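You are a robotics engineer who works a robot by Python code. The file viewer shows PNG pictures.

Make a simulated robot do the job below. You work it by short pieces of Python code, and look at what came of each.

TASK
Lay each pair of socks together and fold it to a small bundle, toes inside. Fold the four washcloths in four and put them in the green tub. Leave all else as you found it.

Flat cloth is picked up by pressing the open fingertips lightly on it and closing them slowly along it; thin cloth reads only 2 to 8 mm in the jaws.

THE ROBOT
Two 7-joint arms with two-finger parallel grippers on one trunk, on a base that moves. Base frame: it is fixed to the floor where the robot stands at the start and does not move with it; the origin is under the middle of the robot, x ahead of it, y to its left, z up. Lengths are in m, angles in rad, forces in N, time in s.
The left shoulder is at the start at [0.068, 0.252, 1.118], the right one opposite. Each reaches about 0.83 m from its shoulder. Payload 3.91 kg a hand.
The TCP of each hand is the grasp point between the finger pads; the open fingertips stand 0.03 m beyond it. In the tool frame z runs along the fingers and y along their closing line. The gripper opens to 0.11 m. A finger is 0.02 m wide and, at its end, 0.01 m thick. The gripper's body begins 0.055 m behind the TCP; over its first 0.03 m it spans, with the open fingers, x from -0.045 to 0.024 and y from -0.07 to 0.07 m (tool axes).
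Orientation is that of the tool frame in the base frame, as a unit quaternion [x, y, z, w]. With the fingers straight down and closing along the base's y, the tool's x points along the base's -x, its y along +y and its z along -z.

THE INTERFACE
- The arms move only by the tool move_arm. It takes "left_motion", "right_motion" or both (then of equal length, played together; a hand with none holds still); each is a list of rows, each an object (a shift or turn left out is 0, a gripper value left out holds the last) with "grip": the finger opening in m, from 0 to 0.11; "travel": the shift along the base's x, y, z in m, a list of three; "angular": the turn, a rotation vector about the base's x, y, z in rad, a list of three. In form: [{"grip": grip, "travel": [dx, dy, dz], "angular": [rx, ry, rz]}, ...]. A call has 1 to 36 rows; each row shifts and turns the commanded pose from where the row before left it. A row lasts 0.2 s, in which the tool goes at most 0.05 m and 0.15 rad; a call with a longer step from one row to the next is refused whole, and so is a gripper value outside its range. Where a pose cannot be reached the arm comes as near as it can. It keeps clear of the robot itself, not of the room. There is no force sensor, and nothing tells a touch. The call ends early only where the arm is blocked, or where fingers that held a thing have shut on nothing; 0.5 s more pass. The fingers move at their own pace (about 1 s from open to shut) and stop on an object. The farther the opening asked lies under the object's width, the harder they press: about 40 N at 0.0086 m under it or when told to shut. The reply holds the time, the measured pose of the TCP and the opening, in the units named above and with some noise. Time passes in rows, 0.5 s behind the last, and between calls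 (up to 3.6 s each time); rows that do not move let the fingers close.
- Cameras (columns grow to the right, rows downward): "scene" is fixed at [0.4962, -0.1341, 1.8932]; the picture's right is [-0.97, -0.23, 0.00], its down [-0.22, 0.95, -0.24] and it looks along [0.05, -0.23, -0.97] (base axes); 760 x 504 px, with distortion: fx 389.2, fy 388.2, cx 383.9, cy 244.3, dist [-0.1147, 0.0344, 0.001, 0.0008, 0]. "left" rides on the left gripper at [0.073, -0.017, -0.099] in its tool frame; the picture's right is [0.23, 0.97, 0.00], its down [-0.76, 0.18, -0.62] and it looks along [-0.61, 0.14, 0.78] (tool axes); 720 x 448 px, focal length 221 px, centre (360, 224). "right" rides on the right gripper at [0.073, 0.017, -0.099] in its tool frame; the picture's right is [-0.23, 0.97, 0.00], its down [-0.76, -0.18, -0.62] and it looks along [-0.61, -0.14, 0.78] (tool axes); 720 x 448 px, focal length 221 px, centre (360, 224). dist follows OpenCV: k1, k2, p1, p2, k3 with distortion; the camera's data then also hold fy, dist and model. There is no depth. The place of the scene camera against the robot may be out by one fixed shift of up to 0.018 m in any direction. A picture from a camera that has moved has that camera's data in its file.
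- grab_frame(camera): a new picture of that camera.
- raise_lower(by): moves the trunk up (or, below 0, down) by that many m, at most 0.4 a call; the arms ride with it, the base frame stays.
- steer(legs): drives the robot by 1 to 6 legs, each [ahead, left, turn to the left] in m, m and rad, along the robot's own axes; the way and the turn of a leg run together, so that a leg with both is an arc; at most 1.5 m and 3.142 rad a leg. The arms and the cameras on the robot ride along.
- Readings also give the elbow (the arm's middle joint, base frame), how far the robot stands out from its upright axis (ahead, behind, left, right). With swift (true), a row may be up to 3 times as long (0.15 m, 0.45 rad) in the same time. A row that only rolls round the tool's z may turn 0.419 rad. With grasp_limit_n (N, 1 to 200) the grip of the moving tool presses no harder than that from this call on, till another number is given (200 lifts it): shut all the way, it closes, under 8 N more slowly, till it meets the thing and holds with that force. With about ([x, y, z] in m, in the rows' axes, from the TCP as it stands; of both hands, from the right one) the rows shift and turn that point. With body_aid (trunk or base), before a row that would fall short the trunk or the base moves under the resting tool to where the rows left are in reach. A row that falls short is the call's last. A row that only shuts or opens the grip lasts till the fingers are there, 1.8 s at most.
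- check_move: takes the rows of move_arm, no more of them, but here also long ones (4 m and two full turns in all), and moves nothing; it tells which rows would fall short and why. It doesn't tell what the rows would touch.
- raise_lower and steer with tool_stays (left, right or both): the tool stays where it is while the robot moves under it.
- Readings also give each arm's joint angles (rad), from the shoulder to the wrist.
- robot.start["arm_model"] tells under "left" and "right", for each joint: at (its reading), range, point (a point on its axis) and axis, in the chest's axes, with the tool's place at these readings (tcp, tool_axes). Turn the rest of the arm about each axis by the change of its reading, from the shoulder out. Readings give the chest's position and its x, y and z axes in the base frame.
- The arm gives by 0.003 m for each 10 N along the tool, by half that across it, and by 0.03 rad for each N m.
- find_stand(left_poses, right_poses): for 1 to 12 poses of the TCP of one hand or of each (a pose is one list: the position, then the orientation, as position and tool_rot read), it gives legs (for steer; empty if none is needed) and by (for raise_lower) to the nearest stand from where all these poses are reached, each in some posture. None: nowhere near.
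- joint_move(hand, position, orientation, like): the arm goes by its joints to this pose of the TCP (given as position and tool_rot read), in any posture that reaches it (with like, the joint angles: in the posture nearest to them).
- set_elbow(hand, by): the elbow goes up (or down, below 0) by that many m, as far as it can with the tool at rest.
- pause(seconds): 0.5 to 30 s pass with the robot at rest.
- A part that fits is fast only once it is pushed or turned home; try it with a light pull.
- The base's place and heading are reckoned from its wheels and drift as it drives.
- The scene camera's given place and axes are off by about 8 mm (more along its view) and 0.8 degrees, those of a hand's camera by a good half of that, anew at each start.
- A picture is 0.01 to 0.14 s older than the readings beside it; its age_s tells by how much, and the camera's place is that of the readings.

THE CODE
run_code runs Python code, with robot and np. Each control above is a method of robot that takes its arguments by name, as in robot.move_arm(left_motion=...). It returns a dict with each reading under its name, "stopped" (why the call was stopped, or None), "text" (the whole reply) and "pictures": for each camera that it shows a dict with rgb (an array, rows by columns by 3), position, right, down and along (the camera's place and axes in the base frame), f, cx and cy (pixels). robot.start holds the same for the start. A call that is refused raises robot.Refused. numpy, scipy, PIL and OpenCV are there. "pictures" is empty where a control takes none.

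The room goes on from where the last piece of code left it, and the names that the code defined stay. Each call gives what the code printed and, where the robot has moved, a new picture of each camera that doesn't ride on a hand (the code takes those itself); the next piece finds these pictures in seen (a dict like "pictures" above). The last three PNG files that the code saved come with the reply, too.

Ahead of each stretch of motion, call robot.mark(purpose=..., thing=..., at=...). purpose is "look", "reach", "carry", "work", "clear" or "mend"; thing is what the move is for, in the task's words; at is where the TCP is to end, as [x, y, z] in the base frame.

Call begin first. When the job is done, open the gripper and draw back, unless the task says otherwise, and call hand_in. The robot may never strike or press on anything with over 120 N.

Request:
begin()

```text
The code runs in /workdir/runs/start0.
t: 0.0
left_position: [0.4337, -0.0141, 1.1409]
left_tool_rot: [-0.002, 1.0, -0.001, -0.003]
left_width: 0.11
left_joint angles: [2.548, 0.175, -1.517, 1.543, 2.053, -1.712, 1.421]
left_elbow: [0.362, 0.2809, 1.2742]
right_position: [0.3417, -0.4776, 1.0882]
right_tool_rot: [-0.002, 1.0, 0.004, 0.0]
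right_width: 0.11
right_joint angles: [0.901, 1.97, -0.166, 2.026, 2.025, -1.634, 0.354]
right_elbow: [0.0458, -0.56, 1.245]
trunk travel left (down, up): [-0.382, 0.132]
robot x, y, heading: [0.0022, -0.001, -0.002]
stands out: [0.48, 0.3, 0.34, 0.64]
chest position: [0.0499, -0.0001, 1.1276]
chest axes: [[0.8798, 0.0, -0.4754], [0.0, 1.0, 0.0], [0.4754, 0.0, 0.8798]]
at 0 s; pictures: scene
```

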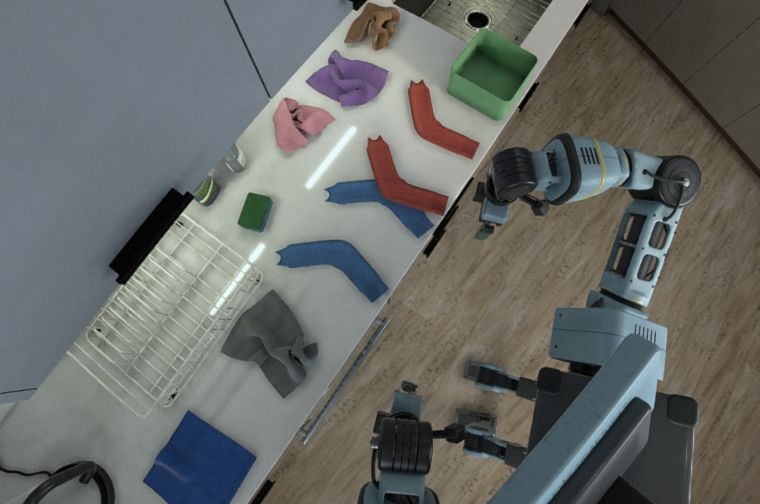

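```python
import numpy as np, cv2, json
from PIL import Image
s=robot.start
for k,v in s.items():
    if k not in('pictures','text'): print(k, v)
print(s['pictures'].keys())
for k,v in s['pictures']['scene'].items():
    if k!='rgb': print(k,v)
P={}
for c in ['scene','left','right']:
    r=robot.grab_frame(camera=c)
    P[c]=r['pictures'][c]
    print({k:v for k,v in P[c].items() if k!='rgb'})
Image.fromarray(P['scene']['rgb']).resize((1520,1008),Image.LANCZOS).save('s.png')
Image.fromarray(P['left']['rgb']).resize((1440,896),Image.LANCZOS).save('l.png')
Image.fromarray(P['right']['rgb']).resize((1440,896),Image.LANCZOS).save('r.png')
```

```text
stopped None
t 0.0
left_position [0.4337, -0.0141, 1.1409]
left_tool_rot [-0.002, 1.0, -0.001, -0.003]
left_width 0.11
left_joint angles [2.548, 0.175, -1.517, 1.543, 2.053, -1.712, 1.421]
left_elbow [0.362, 0.2809, 1.2742]
right_position [0.3417, -0.4776, 1.0882]
right_tool_rot [-0.002, 1.0, 0.004, 0.0]
right_width 0.11
right_joint angles [0.901, 1.97, -0.166, 2.026, 2.025, -1.634, 0.354]
right_elbow [0.0458, -0.56, 1.245]
trunk travel left (down, up) [-0.382, 0.132]
robot x, y, heading [0.0022, -0.001, -0.002]
stands out [0.48, 0.3, 0.34, 0.64]
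chest position [0.0499, -0.0001, 1.1276]
chest axes [[0.8798, 0.0, -0.4754], [0.0, 1.0, 0.0], [0.4754, 0.0, 0.8798]]
arm_model {'left': {'at': [2.54801, 0.17541, -1.51652, 1.54339, 2.05233, -1.7113, 1.42052], 'range': [[-1.15192, 2.96706], [-0.40143, 2.56563], [-2.56563, 2.56563], [0.03491, 2.51327], [-2.86234, 2.86234], [-2.00713, 2.00713], [-3.00197, 3.00197]], 'point': [[0.02, 0.182, 0.0], [0.02, 0.252, 0.0], [0.075, 0.2694, 0.0815], [0.2049, 0.2806, 0.2769], [0.228, 0.1904, 0.3206], [0.2421, -0.0139, 0.3617], [0.2679, -0.014, 0.3132]], 'axis': [[0.0, -1.0, 0.0], [-0.8289, 0.0, 0.5593], [-0.5508, -0.1744, -0.8162], [0.833, -0.0534, -0.5507], [-0.0675, 0.9781, -0.197], [-0.8725, -0.1537, -0.4638], [-0.4697, 0.0022, 0.8828]], 'slides': [False, False, False, False, False, False, False], 'tcp': [0.3313, -0.0143, 0.194], 'tool_axes': [[-0.8828, -0.004, -0.4697], [-0.0025, 1.0, -0.0038], [0.4697, -0.0022, -0.8828]]}, 'right': {'at': [0.90024, 1.97117, -0.16528, 2.02685, 2.02493, -1.63345, 0.35378], 'range': [[-1.15192, 2.96706], [-0.40143, 2.56563], [-2.56563, 2.56563], [0.03491, 2.51327], [-2.86234, 2.86234], [-2.00713, 2.00713], [-3.00197, 3.00197]], 'point': [[0.02, -0.182, 0.0], [0.02, -0.252, 0.0], [-0.0105, -0.3439, 0.0242], [-0.0597, -0.5604, 0.101], [0.0196, -0.5518, 0.1659], [0.1849, -0.4792, 0.2709], [0.2111, -0.4787, 0.2225]], 'axis': [[0.0, -1.0, 0.0], [-0.6214, 0.0, -0.7835], [-0.3054, -0.9209, 0.2422], [-0.6095, 0.3844, 0.6934], [0.7914, 0.348, 0.5027], [0.3105, -0.937, 0.1599], [0.4761, 0.0077, -0.8794]], 'slides': [False, False, False, False, False, False, False], 'tcp': [0.2753, -0.4777, 0.1038], 'tool_axes': [[-0.8794, -0.0029, -0.4761], [-0.0062, 1.0, 0.0054], [0.4761, 0.0077, -0.8794]]}}
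dict_keys(['scene', 'right', 'left'])
position [ 0.4962 -0.1341  1.8932]
right [-0.9735 -0.2285  0.    ]
down [-0.2218  0.9451 -0.24  ]
along [ 0.0548 -0.2336 -0.9708]
f 389.2
cx 383.9
cy 244.3
fy 388.2
dist [-0.1147  0.0344  0.001   0.0008  0.    ]
model radial
age_s 0.104
{'position': array([ 0.4962, -0.1341,  1.8932]), 'right': array([-0.9735, -0.2285,  0.    ]), 'down': array([-0.2218,  0.9451, -0.24  ]), 'along': array([ 0.0548, -0.2336, -0.9708]), 'f': 389.2, 'cx': 383.9, 'cy': 244.3, 'fy': 388.2, 'dist': array([-0.1147,  0.0344,  0.001 ,  0.0008,  0.    ]), 'model': 'radial', 'age_s': 0.104}
{'position': array([ 0.3618, -0.0315,  1.2399]), 'right': array([-2.293e-01,  9.734e-01,  2.000e-04]), 'down': array([0.7657, 0.1802, 0.6175]), 'along': array([ 0.6011,  0.1417, -0.7865]), 'f': 220.8, 'cx': 360.0, 'cy': 224.0, 'age_s': 0.096}
{'position': array([ 0.2681, -0.4609,  1.187 ]), 'right': array([0.226 , 0.9741, 0.0083]), 'down': array([ 0.7616, -0.182 ,  0.622 ]), 'along': array([ 0.6073, -0.1343, -0.783 ]), 'f': 220.8, 'cx': 360.0, 'cy': 224.0, 'age_s': 0.097}
at 0 s; pictures: s.png, l.png, r.png
```

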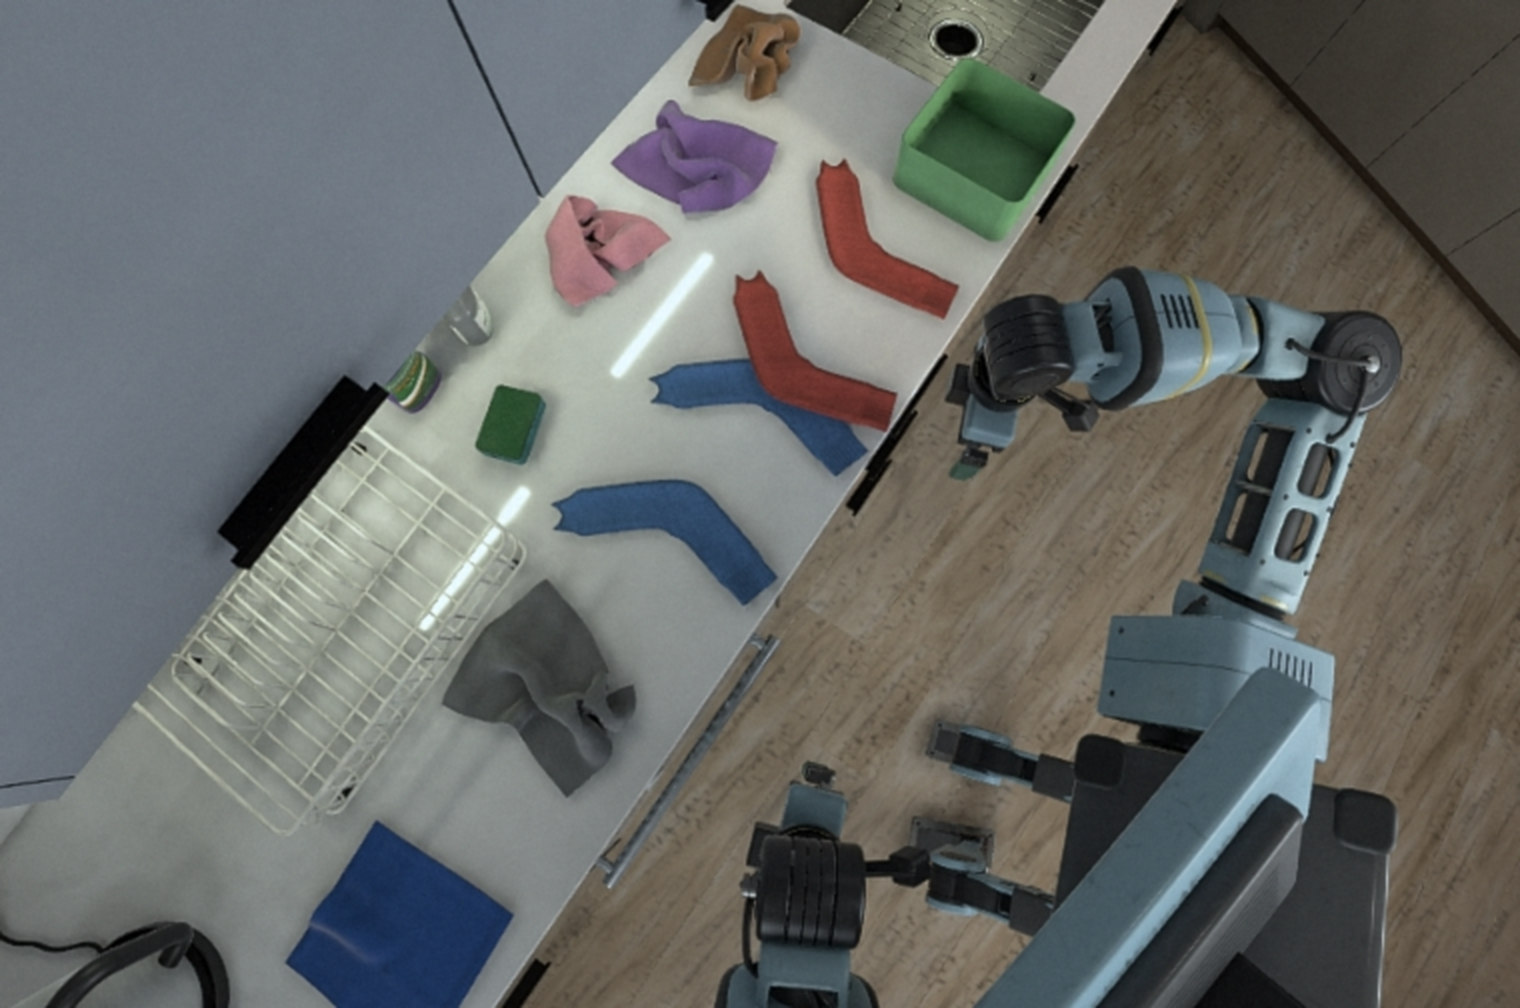

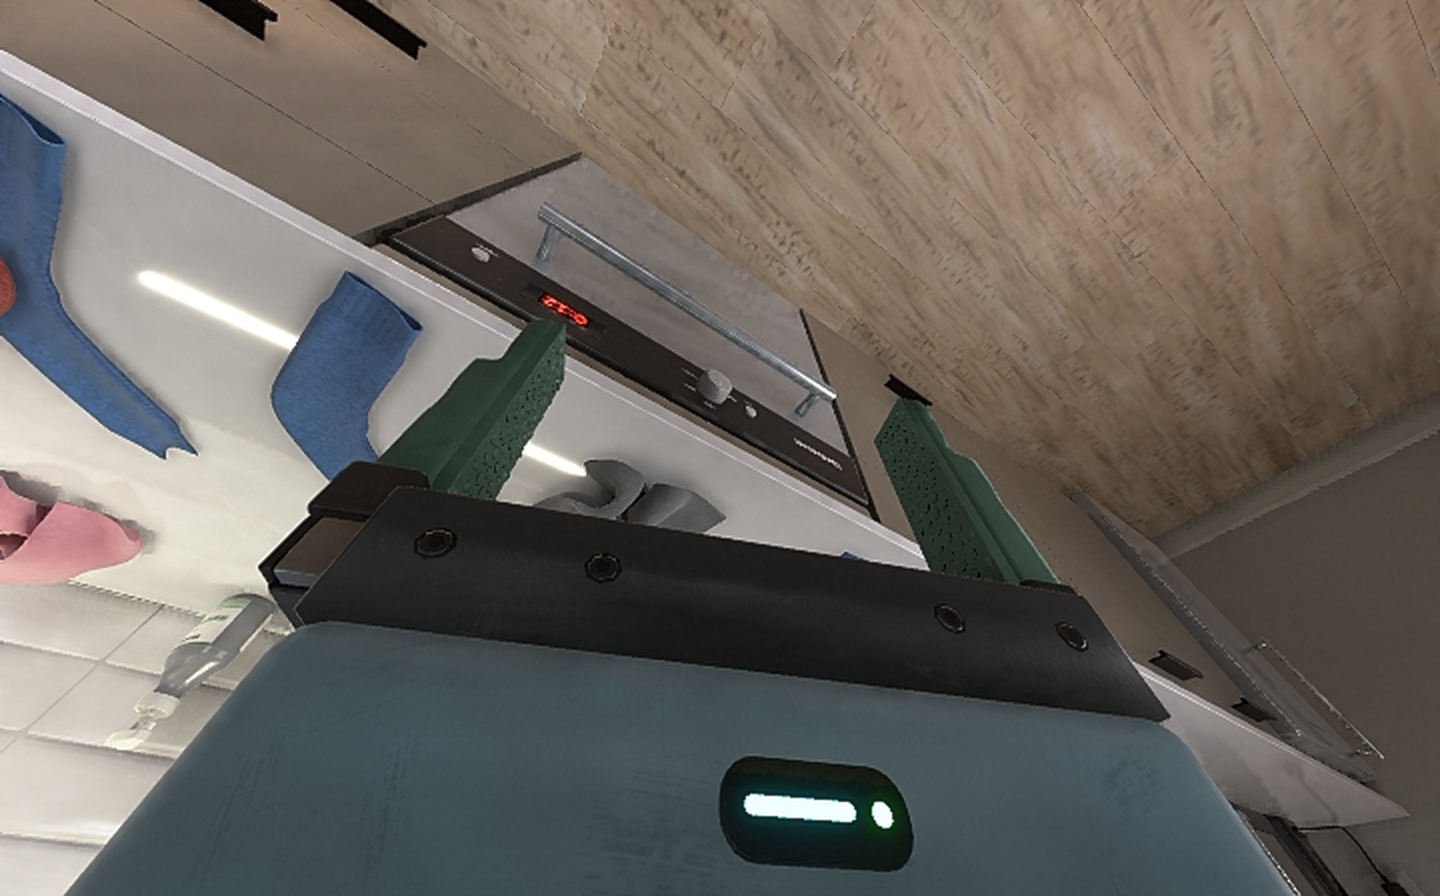

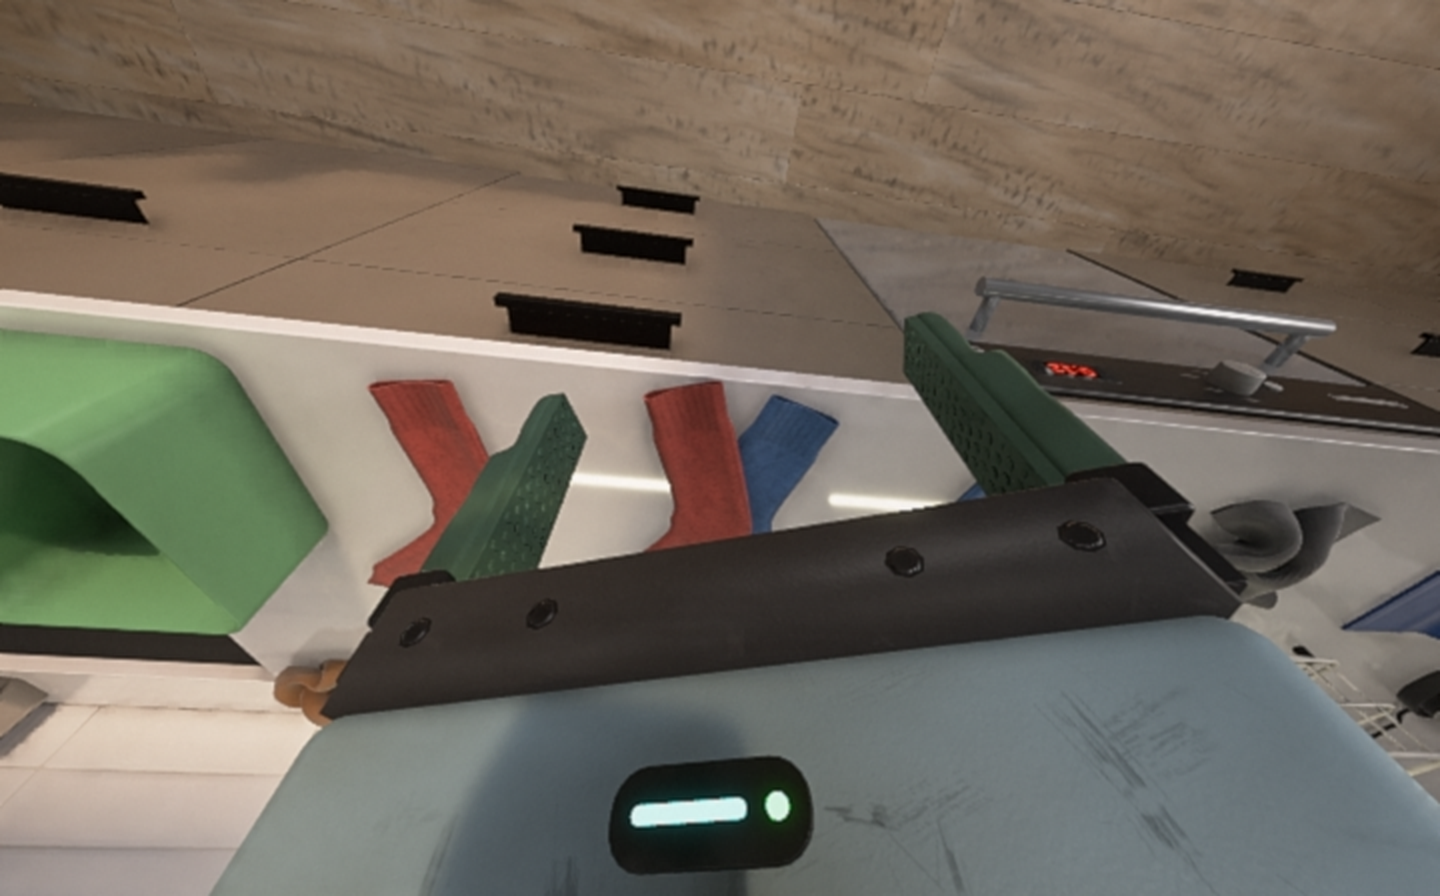

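```python
def ray(p,u,v):
    if 'dist' in p:
        K=np.array([[p['f'],0,p['cx']],[0,p['fy'],p['cy']],[0,0,1.]])
        x,y=cv2.undistortPointsIter(np.array([[[u,v]]],float),K,np.array(p['dist'],float),None,None,(3,100,1e-9))[0,0]
    else:
        x=(u-p['cx'])/p['f'];y=(v-p['cy'])/p['f']
    d=np.array(p['along'])+x*np.array(p['right'])+y*np.array(p['down'])
    return np.array(p['position'],float),d/np.linalg.norm(d)
def onz(p,u,v,z):
    o,d=ray(p,u,v); return o+d*(z-o[2])/d[2]
def tri(obs):
    A=np.zeros((3,3));b=np.zeros(3);R=[]
    for p,u,v in obs:
        o,d=ray(p,u,v);M=np.eye(3)-np.outer(d,d);A+=M;b+=M@o;R.append((o,M))
    X=np.linalg.solve(A,b)
    return X,[round(float(np.linalg.norm(M@(X-o))),4) for o,M in R]
def proj(p,X):
    X=np.asarray(X,float)-np.array(p['position'])
    z=X@np.array(p['along']);x=X@np.array(p['right'])/z;y=X@np.array(p['down'])/z
    if 'dist' in p:
        k1,k2,p1,p2,k3=p['dist'];r2=x*x+y*y;k=1+k1*r2+k2*r2*r2+k3*r2**3
        x,y=x*k+2*p1*x*y+p2*(r2+2*x*x),y*k+p1*(r2+2*y*y)+2*p2*x*y
        return np.stack([p['f']*x+p['cx'],p['fy']*y+p['cy']],-1)
    return np.stack([p['f']*x+p['cx'],p['f']*y+p['cy']],-1)
np.set_printoptions(precision=4,suppress=True,linewidth=160)
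h=lambda u,v:((u+0.5)/2-0.5,(v+0.5)/2-0.5)
S,L,R_=P['scene'],P['left'],P['right']
for o in [[(S,958,286),(R_,371,385)],[(S,946,318),(R_,451,380)],[(S,896,393),(R_,645,396)],[(S,888,430),(R_,722,382)],[(S,867,451),(R_,775,396)],[(S,836,475),(R_,838,423)],[(S,836,475),(L,66,142)],[(R_,838,423),(L,66,142)],[(S,776,578),(L,347,272)],[(S,744,604),(L,422,325)],[(S,650,378),(L,166,458)],[(S,651,403),(L,198,455)]]:
    print(tri([(p,*h(u,v)) for p,u,v in o]))
```

```text
(array([ 0.3603, -0.7081,  0.9361]), [0.0032, 0.0032])
(array([ 0.3689, -0.657 ,  0.9346]), [0.0032, 0.0032])
(array([ 0.4159, -0.5426,  0.9185]), [0.0054, 0.0054])
(array([ 0.4174, -0.4883,  0.9176]), [0.0048, 0.0048])
(array([ 0.4389, -0.4543,  0.9141]), [0.0048, 0.0048])
(array([ 0.4722, -0.4121,  0.9157]), [0.0047, 0.0047])
(array([ 0.4699, -0.4068,  0.9199]), [0.0003, 0.0003])
(array([ 0.4736, -0.4154,  0.9144]), [0.0022, 0.0022])
(array([ 0.5131, -0.2595,  0.9247]), [0.0028, 0.0028])
(array([ 0.5451, -0.2195,  0.9185]), [0.0026, 0.0026])
(array([ 0.7423, -0.4839,  0.9149]), [0.0, 0.0])
(array([ 0.7302, -0.4497,  0.9164]), [0.0011, 0.0011])
at 0 s; pictures: none, as the robot has not moved
```

```python
ZC=0.912
e=[onz(S,*h(u,v),ZC) for u,v in [(1148,42),(948,346),(778,600),(600,862),(530,965)]]
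e=np.array(e);print(e)
d=e[-1]-e[0];print(np.degrees(np.arctan2(d[1],d[0])))
for i in range(4): d=e[i+1]-e[i];print(np.degrees(np.arctan2(d[1],d[0])))
```

```text
[[ 0.1223 -1.2441  0.912 ]
 [ 0.3576 -0.6245  0.912 ]
 [ 0.5069 -0.2329  0.912 ]
 [ 0.6423  0.1227  0.912 ]
 [ 0.6931  0.2574  0.912 ]]
69.18565556092419
69.20539271036
69.13818174673966
69.14112058699413
69.35072812116394
at 0 s; pictures: none, as the robot has not moved
```

```python
TH=np.radians(-20.8)
EA=np.array([np.cos(TH),np.sin(TH),0]);EB=np.array([-np.sin(TH),np.cos(TH),0]);EZ=np.array([0,0,1.])
RC=np.stack([EA,EB,EZ],1)  # counter->base
def W(a,b=None,z=None):
    if b is None: return RC@np.asarray(a,float)
    return RC@np.array([a,b,z],float)
def C(X): return RC.T@np.asarray(X,float)
def ortho(p,a0,a1,b0,b1,z=None,res=0.001,grid=0.05,name=None,pts=None,gain=1.0):
    if z is None: z=ZC
    aa=np.arange(a1,a0,-res);bb=np.arange(b1,b0,-res)
    B,A=np.meshgrid(bb,aa)
    X=A[...,None]*EA+B[...,None]*EB+z*EZ
    uv=proj(p,X).astype(np.float32)
    zz=(X-np.array(p['position']))@np.array(p['along'])
    uv[zz<=0.01]=-10
    im=cv2.remap(p['rgb'],uv[...,0],uv[...,1],cv2.INTER_CUBIC)
    if gain!=1: im=np.clip(255*(im/255.)**(1/gain),0,255).astype(np.uint8)
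    im=np.ascontiguousarray(im)
    if grid:
        ov=im.copy()
        for a in np.arange(np.ceil(a0/grid)*grid,a1,grid):
            y=int(round((a1-a)/res));cv2.line(ov,(0,y),(im.shape[1],y),(255,255,0),1)
        for b in np.arange(np.ceil(b0/grid)*grid,b1,grid):
            x=int(round((b1-b)/res));cv2.line(ov,(x,0),(x,im.shape[0]),(255,255,0),1)
        im=cv2.addWeighted(im,0.78,ov,0.22,0)
        for a in np.arange(np.ceil(a0/grid)*grid,a1,grid):
            y=int(round((a1-a)/res));cv2.putText(im,'%.2f'%a,(0,y-2),0,0.42,(255,0,0),1,cv2.LINE_AA)
        for b in np.arange(np.ceil(b0/grid)*grid,b1,grid):
            x=int(round((b1-b)/res));cv2.putText(im,'%.2f'%b,(x-18,12),0,0.42,(255,0,0),1,cv2.LINE_AA)
    if pts is not None:
        for q in pts: cv2.circle(im,(int(round((b1-q[1])/res)),int(round((a1-q[0])/res))),4,(0,255,255),1,cv2.LINE_AA)
    if name: Image.fromarray(im).save(name)
    return im
ortho(S,0.45,1.25,-1.15,0.85,res=0.00115,grid=0.1,name='o.png',gain=1.2);
ortho(S,0.5,1.2,-1.0,-0.0,res=0.0007,grid=0.05,name='o2.png',gain=1.2);
ortho(S,0.5,1.2,-0.1,0.9,res=0.0007,grid=0.05,name='o3.png',gain=1.4);
```

```text
at 0 s; pictures: o.png, o2.png, o3.png
```

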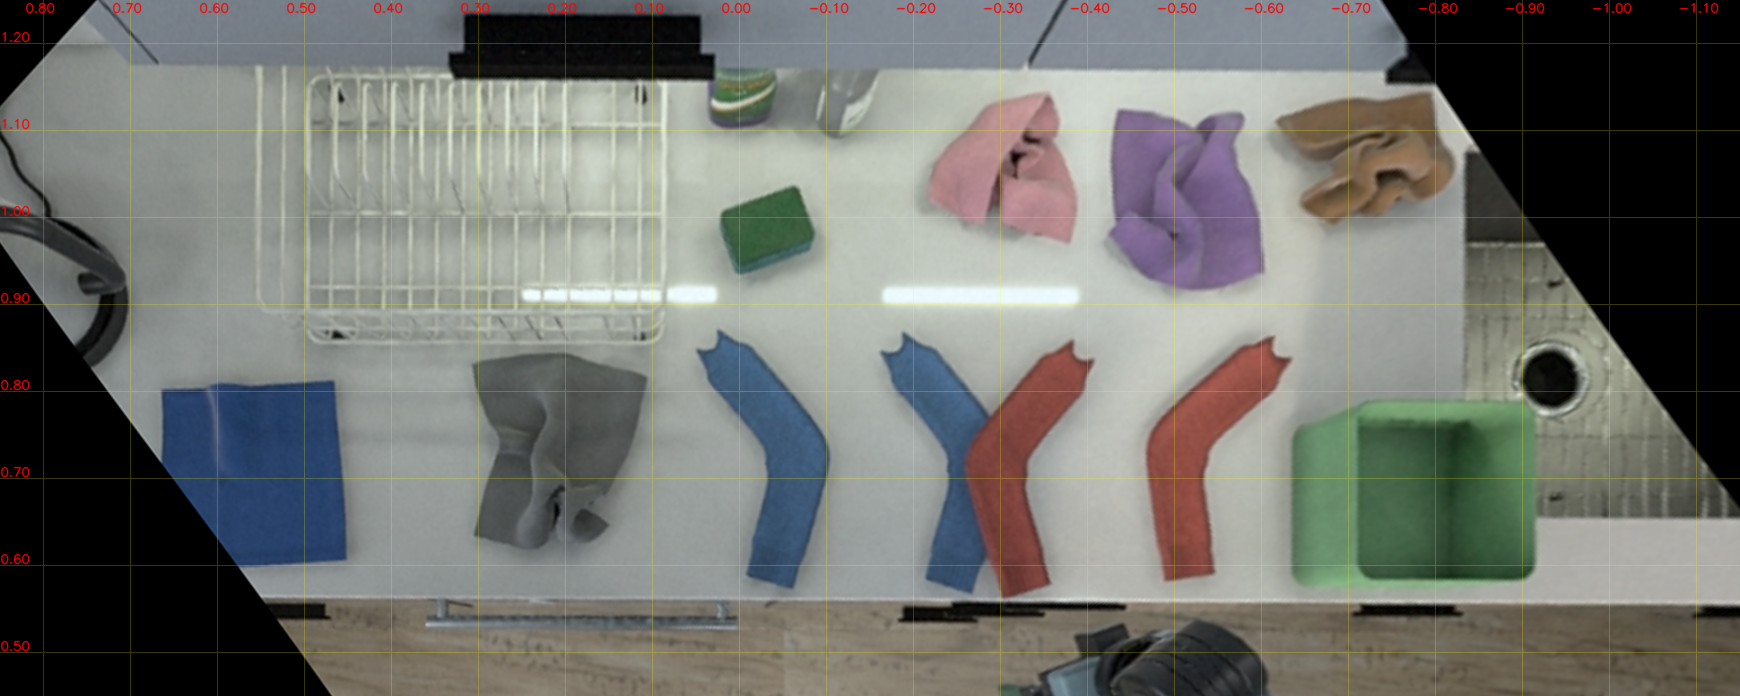

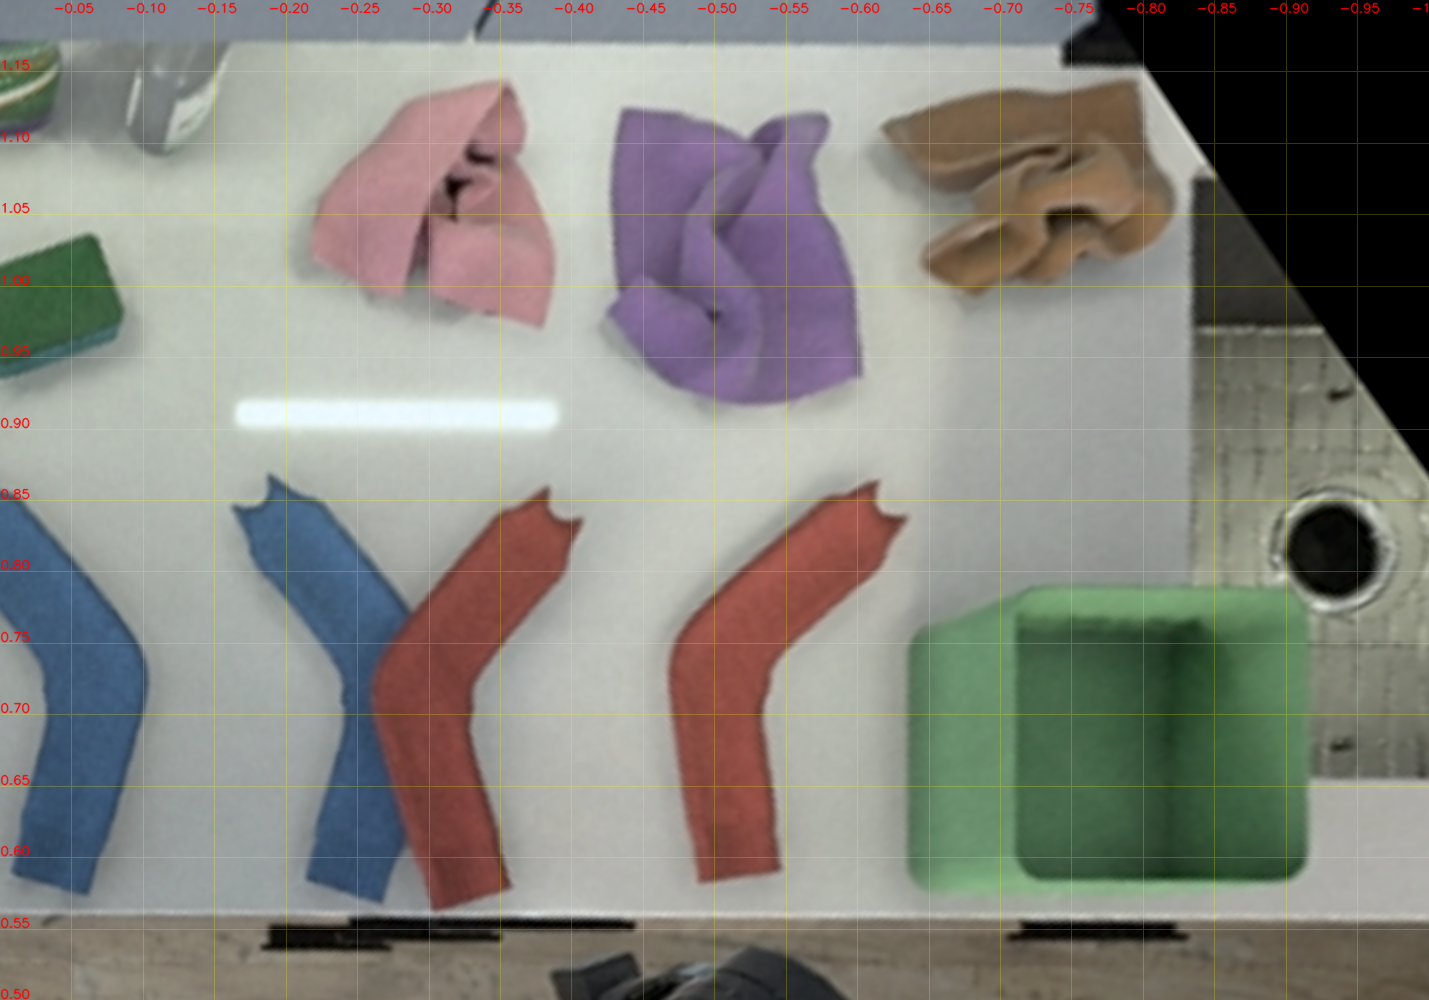

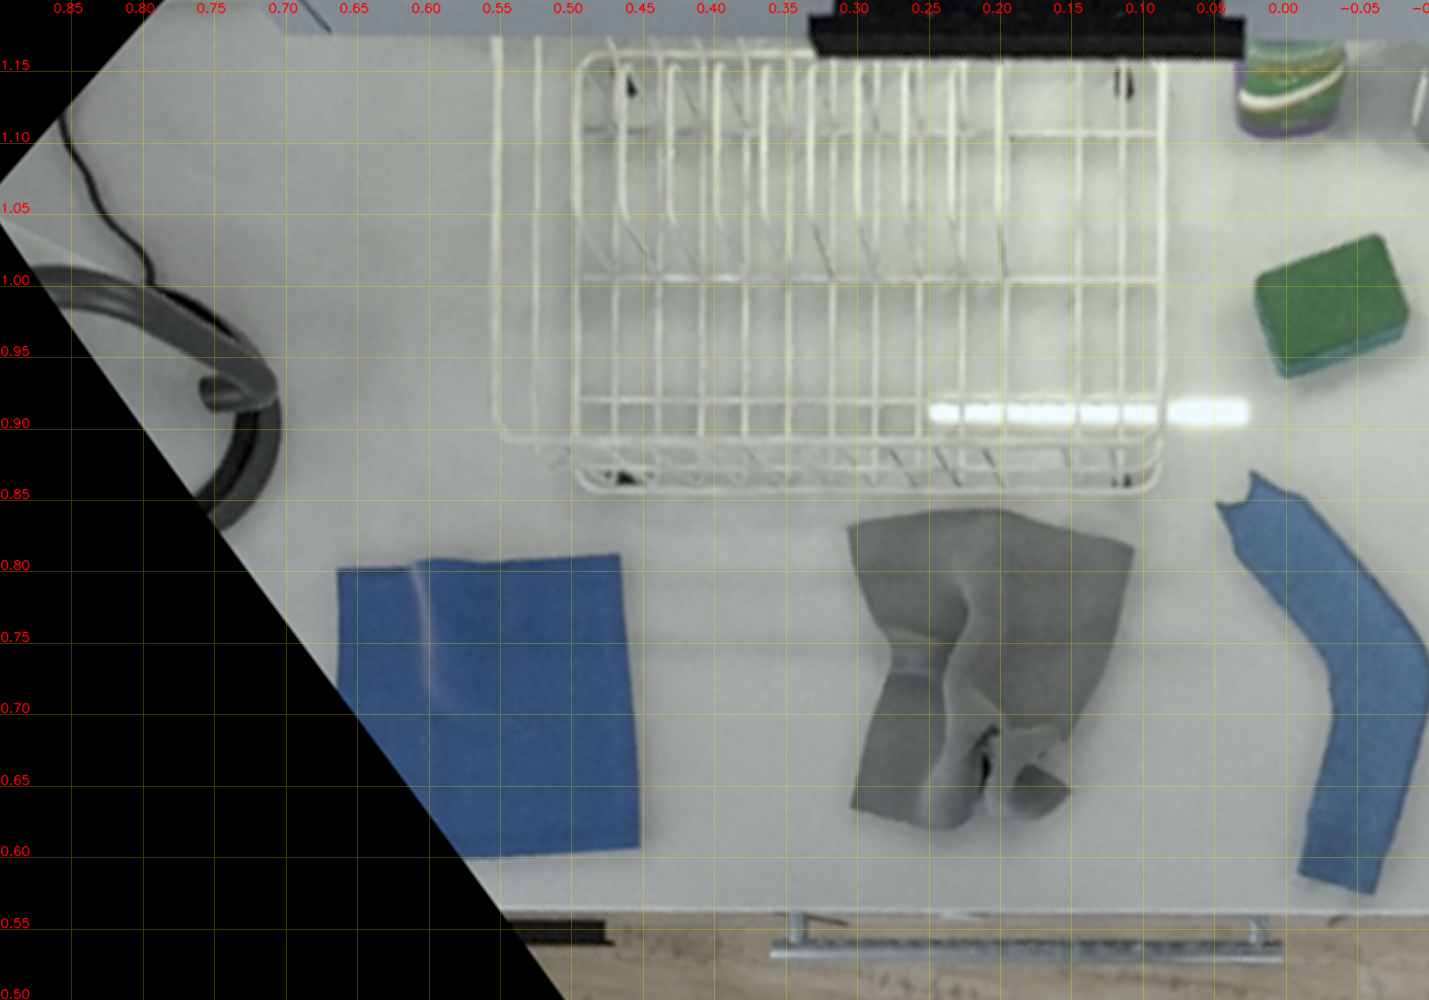

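```python
def avg(cam,n=8):
    ps=[robot.grab_frame(camera=cam)['pictures'][cam] for i in range(n)]
    p=dict(ps[-1]);p['rgb']=np.clip(np.mean([q['rgb'].astype(float) for q in ps],0)+.5,0,255).astype(np.uint8);return p
S0=avg('scene',8)
def crop(p,u0,v0,u1,v1,k=4,name=None,gain=1):
    im=cv2.resize(p['rgb'][v0:v1,u0:u1],None,fx=k,fy=k,interpolation=cv2.INTER_CUBIC)
    if gain!=1: im=np.clip(255*(im/255.)**(1/gain),0,255).astype(np.uint8)
    if name: Image.fromarray(im).save(name)
    return im
crop(S0,250,0,560,170,5,'a.png',1.2)
crop(S0,120,270,400,504,5,'b.png',1.5)
crop(R_,560,200,720,400,6,'c.png',1.3)
for z in (0.2,0.3,0.4): print(z,[onz(S,*h(u,v),z) for u,v in [(1075,738),(1396,795),(1057,900)]])
for z in (0.99,1.0,1.01,1.02): print(z,[C(onz(S,*h(u,v),z)) for u,v in [(965,55),(1078,112),(1010,208),(898,143)]])
print(tri([(S,*h(1010,207)),(R_,*h(75,462))]))
print(C(S['position']))
print(robot.grab_frame(camera='scene')['text'])
```

```text
0.2 [array([-0.1689, -0.1581,  0.2   ]), array([-0.9045, -0.183 ,  0.2   ]), array([-0.1864,  0.1733,  0.2   ])]
0.3 [array([-0.1296, -0.1567,  0.3   ]), array([-0.8218, -0.1801,  0.3   ]), array([-0.1461,  0.1551,  0.3   ])]
0.4 [array([-0.0904, -0.1552,  0.4   ]), array([-0.7391, -0.1772,  0.4   ]), array([-0.1058,  0.137 ,  0.4   ])]
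0.99 [array([ 0.7648, -0.8368,  0.99  ]), array([ 0.5813, -0.8433,  0.99  ]), array([ 0.5853, -0.6421,  0.99  ]), array([ 0.7645, -0.6448,  0.99  ])]
1.0 [array([ 0.762, -0.827,  1.   ]), array([ 0.5806, -0.8334,  1.    ]), array([ 0.5845, -0.6344,  1.    ]), array([ 0.7617, -0.6371,  1.    ])]
1.01 [array([ 0.7592, -0.8171,  1.01  ]), array([ 0.5798, -0.8235,  1.01  ]), array([ 0.5837, -0.6267,  1.01  ]), array([ 0.7589, -0.6294,  1.01  ])]
1.02 [array([ 0.7564, -0.8073,  1.02  ]), array([ 0.579 , -0.8136,  1.02  ]), array([ 0.5829, -0.6191,  1.02  ]), array([ 0.7561, -0.6217,  1.02  ])]
(array([ 0.3282, -0.7791,  1.0298]), [0.0011, 0.0011])
[0.5115 0.0508 1.8932]
taken
at 0 s; pictures: a.png, b.png, c.png
```

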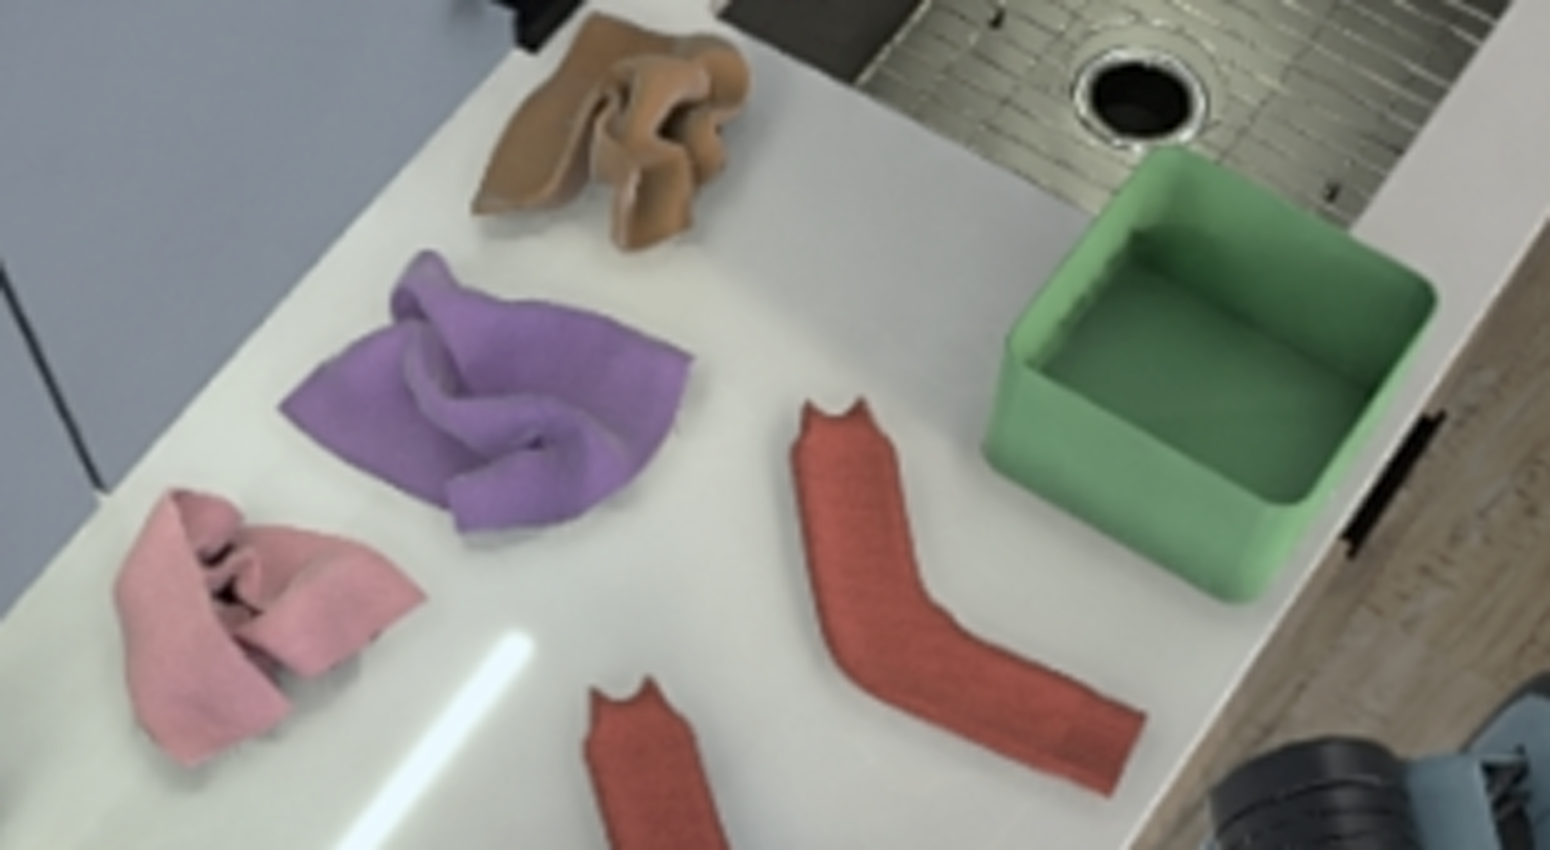

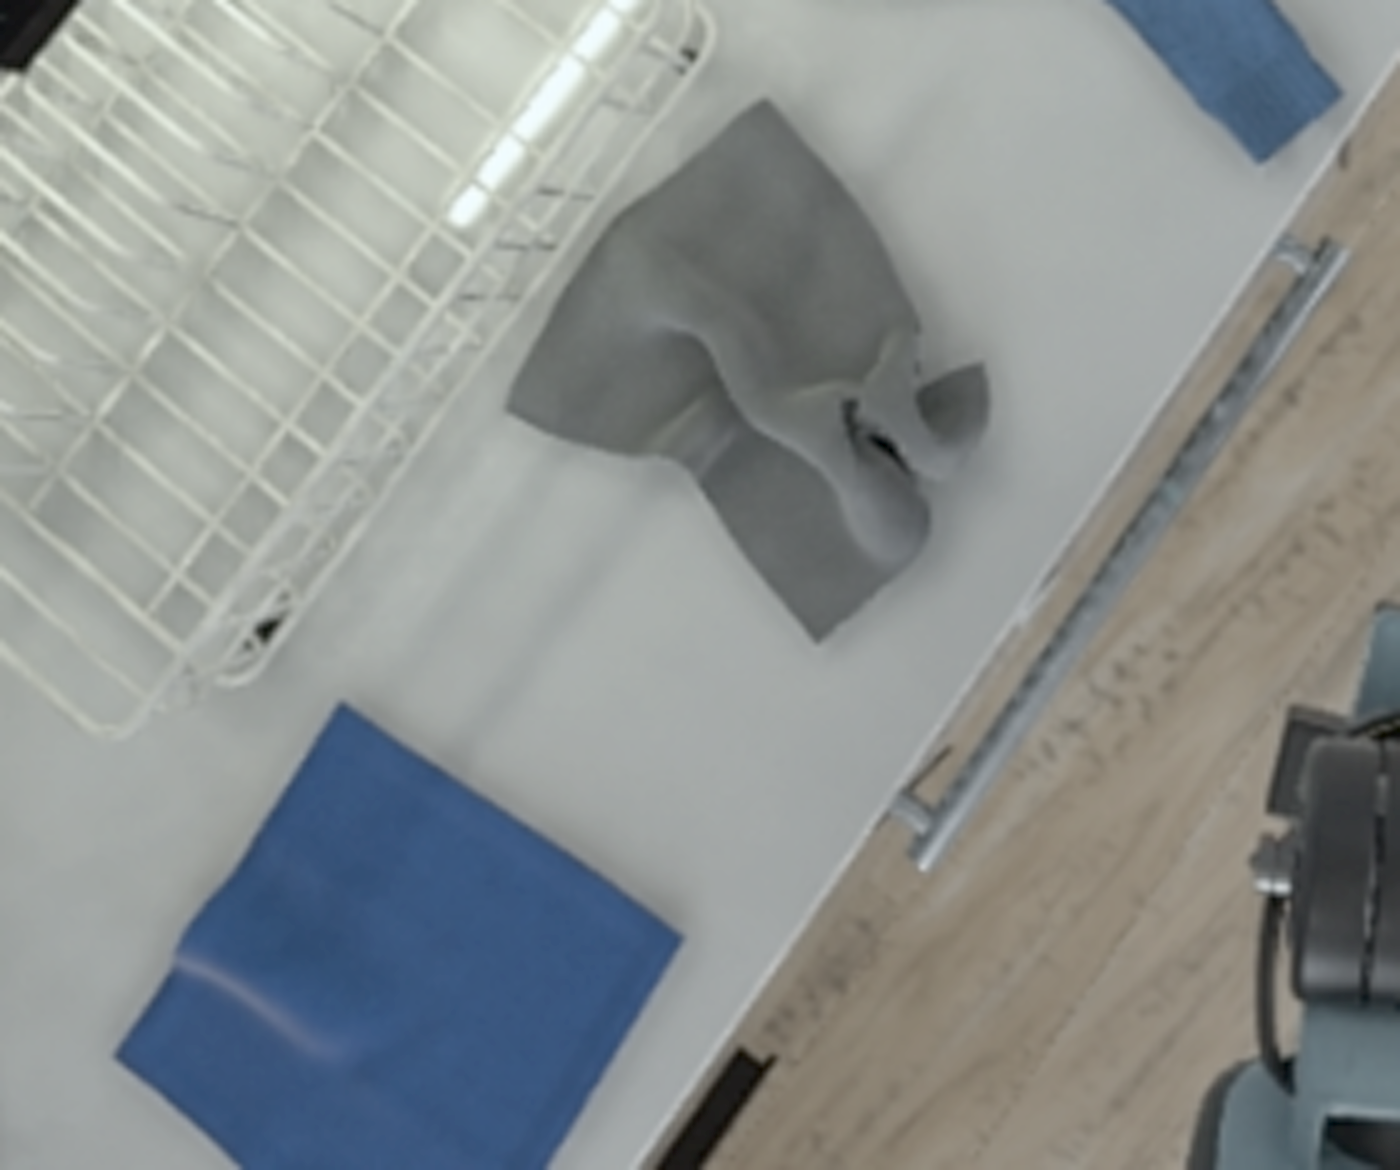

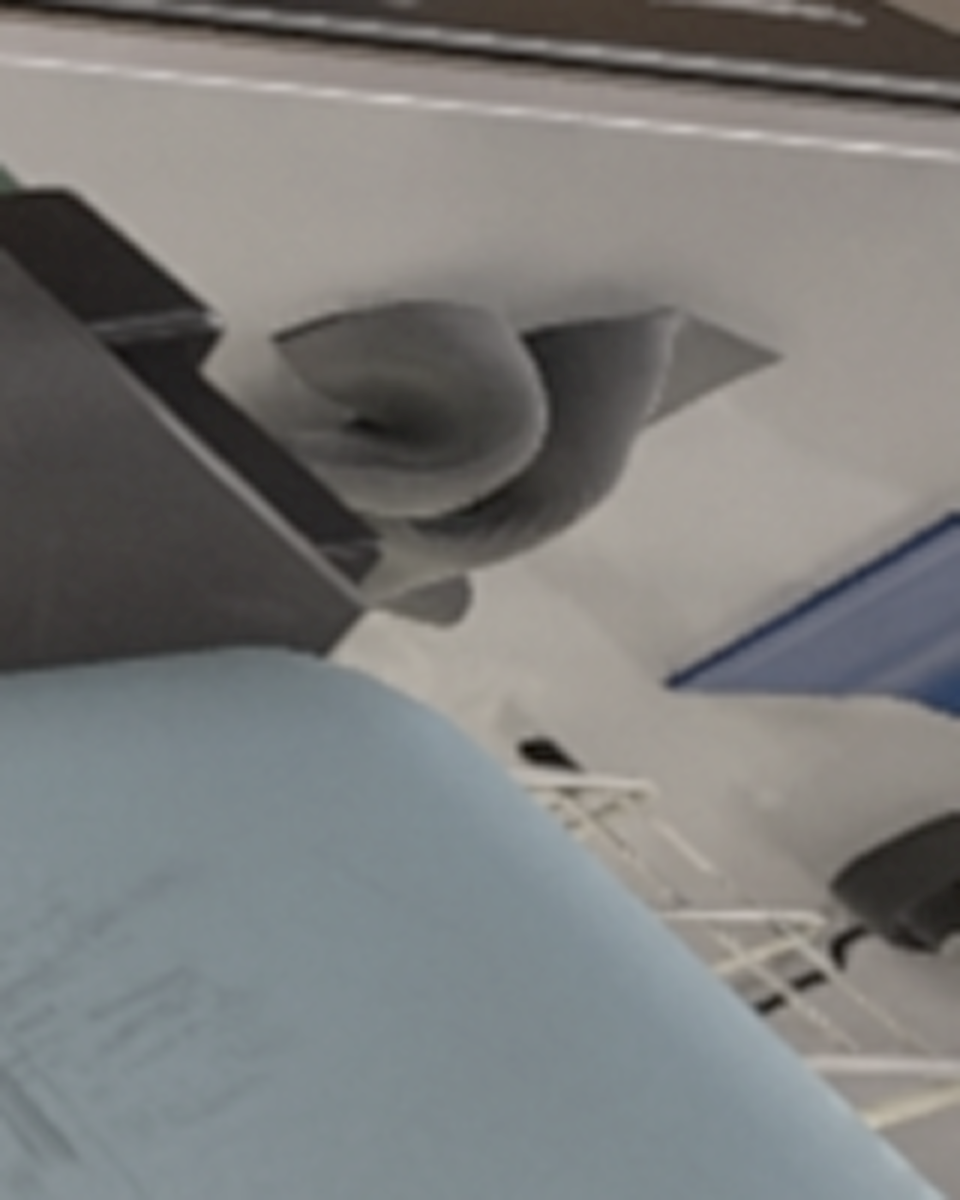

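```python
from scipy.spatial.transform import Rotation as Rot, Slerp
from scipy.optimize import least_squares
AM=robot.start['arm_model']
def fk(hand,q,allp=False):
    m=AM[hand];R=np.eye(3);t=np.zeros(3);pts=[]
    for i in range(7):
        ax=np.array(m['axis'][i]);ax=ax/np.linalg.norm(ax);p=np.array(m['point'][i])
        pts.append(R@p+t)
        Ri=cv2.Rodrigues(ax*(q[i]-m['at'][i]))[0]
        t=R@(p-Ri@p)+t;R=R@Ri
    T=R@np.array(m['tcp'])+t;A=R@np.array(m['tool_axes']).T
    return (T,A,pts) if allp else (T,A)
CH=np.array(robot.start['chest axes']).T;CP=np.array(robot.start['chest position'])
T,A=fk('left',AM['left']['at']);print(CH@T+CP,CH@A)
RD=np.array([[-1,0,0],[0,1,0],[0,0,-1.]])
def ori(yaw=0,tilt=0,roll=0):
    # in counter frame; yaw about z (deg); tilt: fingers lean towards the hand's forward; roll about hand's forward
    return Rot.from_euler('z',yaw,degrees=True).as_matrix()@Rot.from_euler('y',-tilt,degrees=True).as_matrix()@Rot.from_euler('x',roll,degrees=True).as_matrix()@RD
def ik(hand,pos,Rm,q0=None,CH=CH,CP=CP):
    m=AM[hand];lo,hi=np.array(m['range']).T
    if q0 is None:q0=np.array(m['at'])
    def f(q):
        T,A=fk(hand,q);T=CH@T+CP;A=CH@A
        return np.r_[(T-pos)*10,cv2.Rodrigues(A@Rm.T)[0].ravel()*2,0.02*((q-(lo+hi)/2)/(hi-lo)*2)**3]
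    r=least_squares(f,np.clip(q0,lo+.03,hi-.03),bounds=(lo+.02,hi-.02))
    T,A,pts=fk(hand,r.x,True)
    return r.x,np.linalg.norm(r.fun[:3])/10,np.linalg.norm(r.fun[3:6])/2,CH@pts[3]+CP
for sa in (0.18,0.26):
  sb=-0.32
  print('stand',sa)
  for hand,p,o in [('right',(0.62,-0.33,.945),ori(0)),('left',(0.8,-0.35,.945),ori(-45)),('left',(0.8,-0.57,.945),ori(-45)),('left',(0.62,-0.2,.945),ori(-90)),('right',(0.62,-0.42,.945),ori(90)),('left',(0.62,-0.2,.945),ori(0)),('left',(0.7,-0.2,1.2),ori(0)),('right',(0.7,-0.42,1.2),ori(90)),('right',(1.02,-0.68,.945),ori(0,0)),('right',(1.02,-0.68,.945),ori(0,25)),('right',(0.67,-0.73,.97),ori(0,0)),('left',(0.82,0.28,.945),ori(0,0)),('right',(0.82,0.1,.945),ori(45,0))]:
    q,e1,e2,el=ik(hand,np.array(p)-[sa,sb,0],o)
    print(hand,p,q.round(2),round(e1,3),round(e2,3),el.round(2))
```

```text
[ 0.4336 -0.0144  1.1408] [[-1.     -0.004  -0.0064]
 [-0.004   1.     -0.0022]
 [ 0.0064 -0.0022 -1.    ]]
stand 0.18
right (0.62, -0.33, 0.945) [-1.05  2.55  1.57  2.07  1.58 -1.32  1.47] 0.055 0.255 [ 0.36 -0.41  1.13]
left (0.8, -0.35, 0.945) [ 2.1  -0.13 -1.57  0.72  1.59 -1.59  0.06] 0.0 0.0 [0.39 0.18 1.13]
left (0.8, -0.57, 0.945) [ 2.08 -0.38 -1.57  0.66  1.55 -1.27  0.26] 0.067 0.305 [0.37 0.1  1.12]
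left (0.62, -0.2, 0.945) [ 2.19  0.61 -1.66  2.01  1.65 -1.51 -0.18] 0.0 0.0 [0.36 0.42 1.15]
right (0.62, -0.42, 0.945) [-1.03  2.55  1.57  2.01  1.61 -1.54 -0.15] 0.008 0.039 [ 0.36 -0.41  1.13]
left (0.62, -0.2, 0.945) [ 2.19  0.61 -1.66  2.01  1.65 -1.51  1.39] 0.0 0.0 [0.36 0.42 1.15]
left (0.7, -0.2, 1.2) [ 2.62  0.38 -1.59  1.31  2.03 -1.87  1.  ] 0.0 0.0 [0.34 0.35 1.29]
right (0.7, -0.42, 1.2) [-0.52  2.55  1.57  1.61  2.04 -1.64 -0.49] 0.045 0.211 [ 0.32 -0.41  1.27]
right (1.02, -0.68, 0.945) [-1.07  2.55  1.57  0.81  1.53 -1.15  0.22] 0.097 0.421 [ 0.36 -0.41  1.12]
right (1.02, -0.68, 0.945) [-1.11  2.55  1.57  0.82  1.43 -0.9   0.27] 0.06 0.219 [ 0.36 -0.41  1.11]
right (0.67, -0.73, 0.97) [-0.32  2.09  0.69  1.77  1.88 -1.33  0.51] 0.0 0.0 [ 0.21 -0.53  1.23]
left (0.82, 0.28, 0.945) [ 2.05  0.63 -1.09  0.19  1.1  -1.57 -0.46] 0.014 0.068 [0.35 0.43 1.13]
right (0.82, 0.1, 0.945) [-1.13  2.55  1.52  1.94  1.34 -0.54  0.65] 0.415 0.982 [ 0.36 -0.41  1.1 ]
stand 0.26
right (0.62, -0.33, 0.945) [-1.04  2.55  1.57  2.26  1.59 -1.33  1.67] 0.051 0.236 [ 0.36 -0.41  1.13]
left (0.8, -0.35, 0.945) [ 2.15  0.07 -1.64  1.27  1.67 -1.53  0.41] 0.0 0.0 [0.4  0.25 1.14]
left (0.8, -0.57, 0.945) [ 2.09 -0.38 -1.57  0.82  1.58 -1.38  0.42] 0.044 0.205 [0.37 0.1  1.13]
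left (0.62, -0.2, 0.945) [ 2.2   0.64 -1.65  2.28  1.65 -1.5   0.06] 0.0 0.0 [0.35 0.43 1.15]
right (0.62, -0.42, 0.945) [-1.01  2.55  1.56  2.26  1.63 -1.54  0.09] 0.003 0.013 [ 0.36 -0.41  1.14]
left (0.62, -0.2, 0.945) [ 2.2   0.64 -1.65  2.28  1.65 -1.5   1.63] 0.0 0.0 [0.35 0.43 1.15]
left (0.7, -0.2, 1.2) [ 2.63  0.5  -1.48  1.65  2.11 -1.87  1.25] 0.0 0.0 [0.32 0.39 1.28]
right (0.7, -0.42, 1.2) [-0.44  2.55  1.57  1.76  2.16 -1.69 -0.33] 0.026 0.12 [ 0.3  -0.41  1.29]
right (1.02, -0.68, 0.945) [-1.06  2.55  1.57  0.83  1.55 -1.35  0.23] 0.051 0.236 [ 0.36 -0.41  1.12]
right (1.02, -0.68, 0.945) [-1.08  2.55  1.57  0.86  1.45 -1.1   0.29] 0.009 0.039 [ 0.36 -0.41  1.12]
right (0.67, -0.73, 0.97) [ 0.08  1.95  0.34  2.07  1.84 -1.32  0.61] 0.0 0.0 [ 0.15 -0.56  1.23]
left (0.82, 0.28, 0.945) [ 2.06  1.04 -1.49  0.89  1.52 -1.63 -0.15] 0.0 0.0 [0.26 0.52 1.12]
right (0.82, 0.1, 0.945) [-1.13  2.55  1.51  2.02  1.34 -0.56  0.73] 0.395 0.964 [ 0.36 -0.41  1.1 ]
at 0 s; pictures: none, as the robot has not moved
```

```python
QG=np.array([2.2,0.5,-1.6,1.7,1.7,-1.5,0.8])
for sa,sb in ((0.24,-0.30),):
  for hand,p,o in [('left',(0.62,-0.318,.945),ori(-77)),('right',(0.80,-0.36,.945),ori(53)),('left',(0.635,-0.513,.945),ori(-84)),('right',(0.81,-0.58,.945),ori(43)),
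     ('right',(0.62,-0.255,.945),ori(78)),('left',(0.81,-0.21,.945),ori(-53)),('right',(0.63,-0.05,.945),ori(78)),('left',(0.81,-0.0,.945),ori(-53)),
     ('right',(0.7,-0.42,1.2),ori(90)),('right',(0.7,-0.42,1.2),ori(0)),('right',(1.02,-0.68,.945),ori(0,25)),('right',(0.67,-0.73,.97),ori(0,0)),('left',(0.82,0.28,.945),ori(0,0)),('right',(0.6,-0.42,.945),ori(0)),('right',(0.6,-0.42,.945),ori(90)),('right',(0.8,-0.5,1.12),ori(53))]:
    q,e1,e2,el=ik(hand,np.array(p)-[sa,sb,0],o,QG)
    print(hand,p,q.round(2),round(e1,3),round(e2,3),el.round(2))
```

```text
left (0.62, -0.318, 0.945) [ 2.21  0.2  -1.65  1.93  1.68 -1.47  0.38] 0.0 0.0 [0.4  0.29 1.16]
right (0.8, -0.36, 0.945) [ 2.15  0.29 -1.65  1.4   1.66 -1.53  0.17] 0.0 0.0 [ 0.39 -0.32  1.14]
left (0.635, -0.513, 0.945) [ 2.12 -0.38 -1.57  1.19  1.62 -1.56  0.11] 0.003 0.015 [0.36 0.1  1.13]
right (0.81, -0.58, 0.945) [ 2.13  0.78 -1.62  1.53  1.62 -1.57 -0.01] 0.0 0.0 [ 0.32 -0.47  1.13]
right (0.62, -0.255, 0.945) [ 2.2   0.12 -1.65  1.86  1.69 -1.47  0.37] 0.0 0.0 [ 0.4  -0.26  1.16]
left (0.81, -0.21, 0.945) [ 2.15  0.36 -1.65  1.4   1.66 -1.54  0.12] 0.0 0.0 [0.39 0.34 1.14]
right (0.63, -0.05, 0.945) [ 2.12 -0.38 -1.57  1.22  1.61 -1.46  0.24] 0.022 0.106 [ 0.36 -0.1   1.13]
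left (0.81, -0.0, 0.945) [ 2.13  0.82 -1.62  1.52  1.61 -1.57 -0.22] 0.0 0.0 [0.32 0.48 1.13]
right (0.7, -0.42, 1.2) [ 2.63  0.48 -1.51  1.57  2.09 -1.87 -0.38] 0.0 0.0 [ 0.33 -0.38  1.28]
right (0.7, -0.42, 1.2) [ 2.63  0.48 -1.51  1.57  2.09 -1.87  1.19] 0.0 0.0 [ 0.33 -0.38  1.29]
right (1.02, -0.68, 0.945) [ 2.    0.28 -0.9   0.21  0.97 -1.2  -0.12] 0.001 0.005 [ 0.39 -0.32  1.12]
right (0.67, -0.73, 0.97) [ 2.02  1.38 -1.39  1.96  1.61 -1.7   0.59] 0.0 0.0 [ 0.16 -0.57  1.12]
left (0.82, 0.28, 0.945) [ 2.07  0.97 -1.5   0.84  1.53 -1.62 -0.13] 0.0 0.0 [0.28 0.51 1.12]
right (0.6, -0.42, 0.945) [ 2.2   0.64 -1.65  2.28  1.65 -1.5   1.63] 0.0 0.0 [ 0.35 -0.43  1.15]
right (0.6, -0.42, 0.945) [ 2.2   0.64 -1.65  2.28  1.65 -1.5   0.06] 0.0 0.0 [ 0.35 -0.43  1.15]
right (0.8, -0.5, 1.12) [ 2.48  0.56 -1.64  1.39  1.89 -1.78 -0.08] 0.0 0.0 [ 0.34 -0.4   1.24]
at 0 s; pictures: none, as the robot has not moved
```

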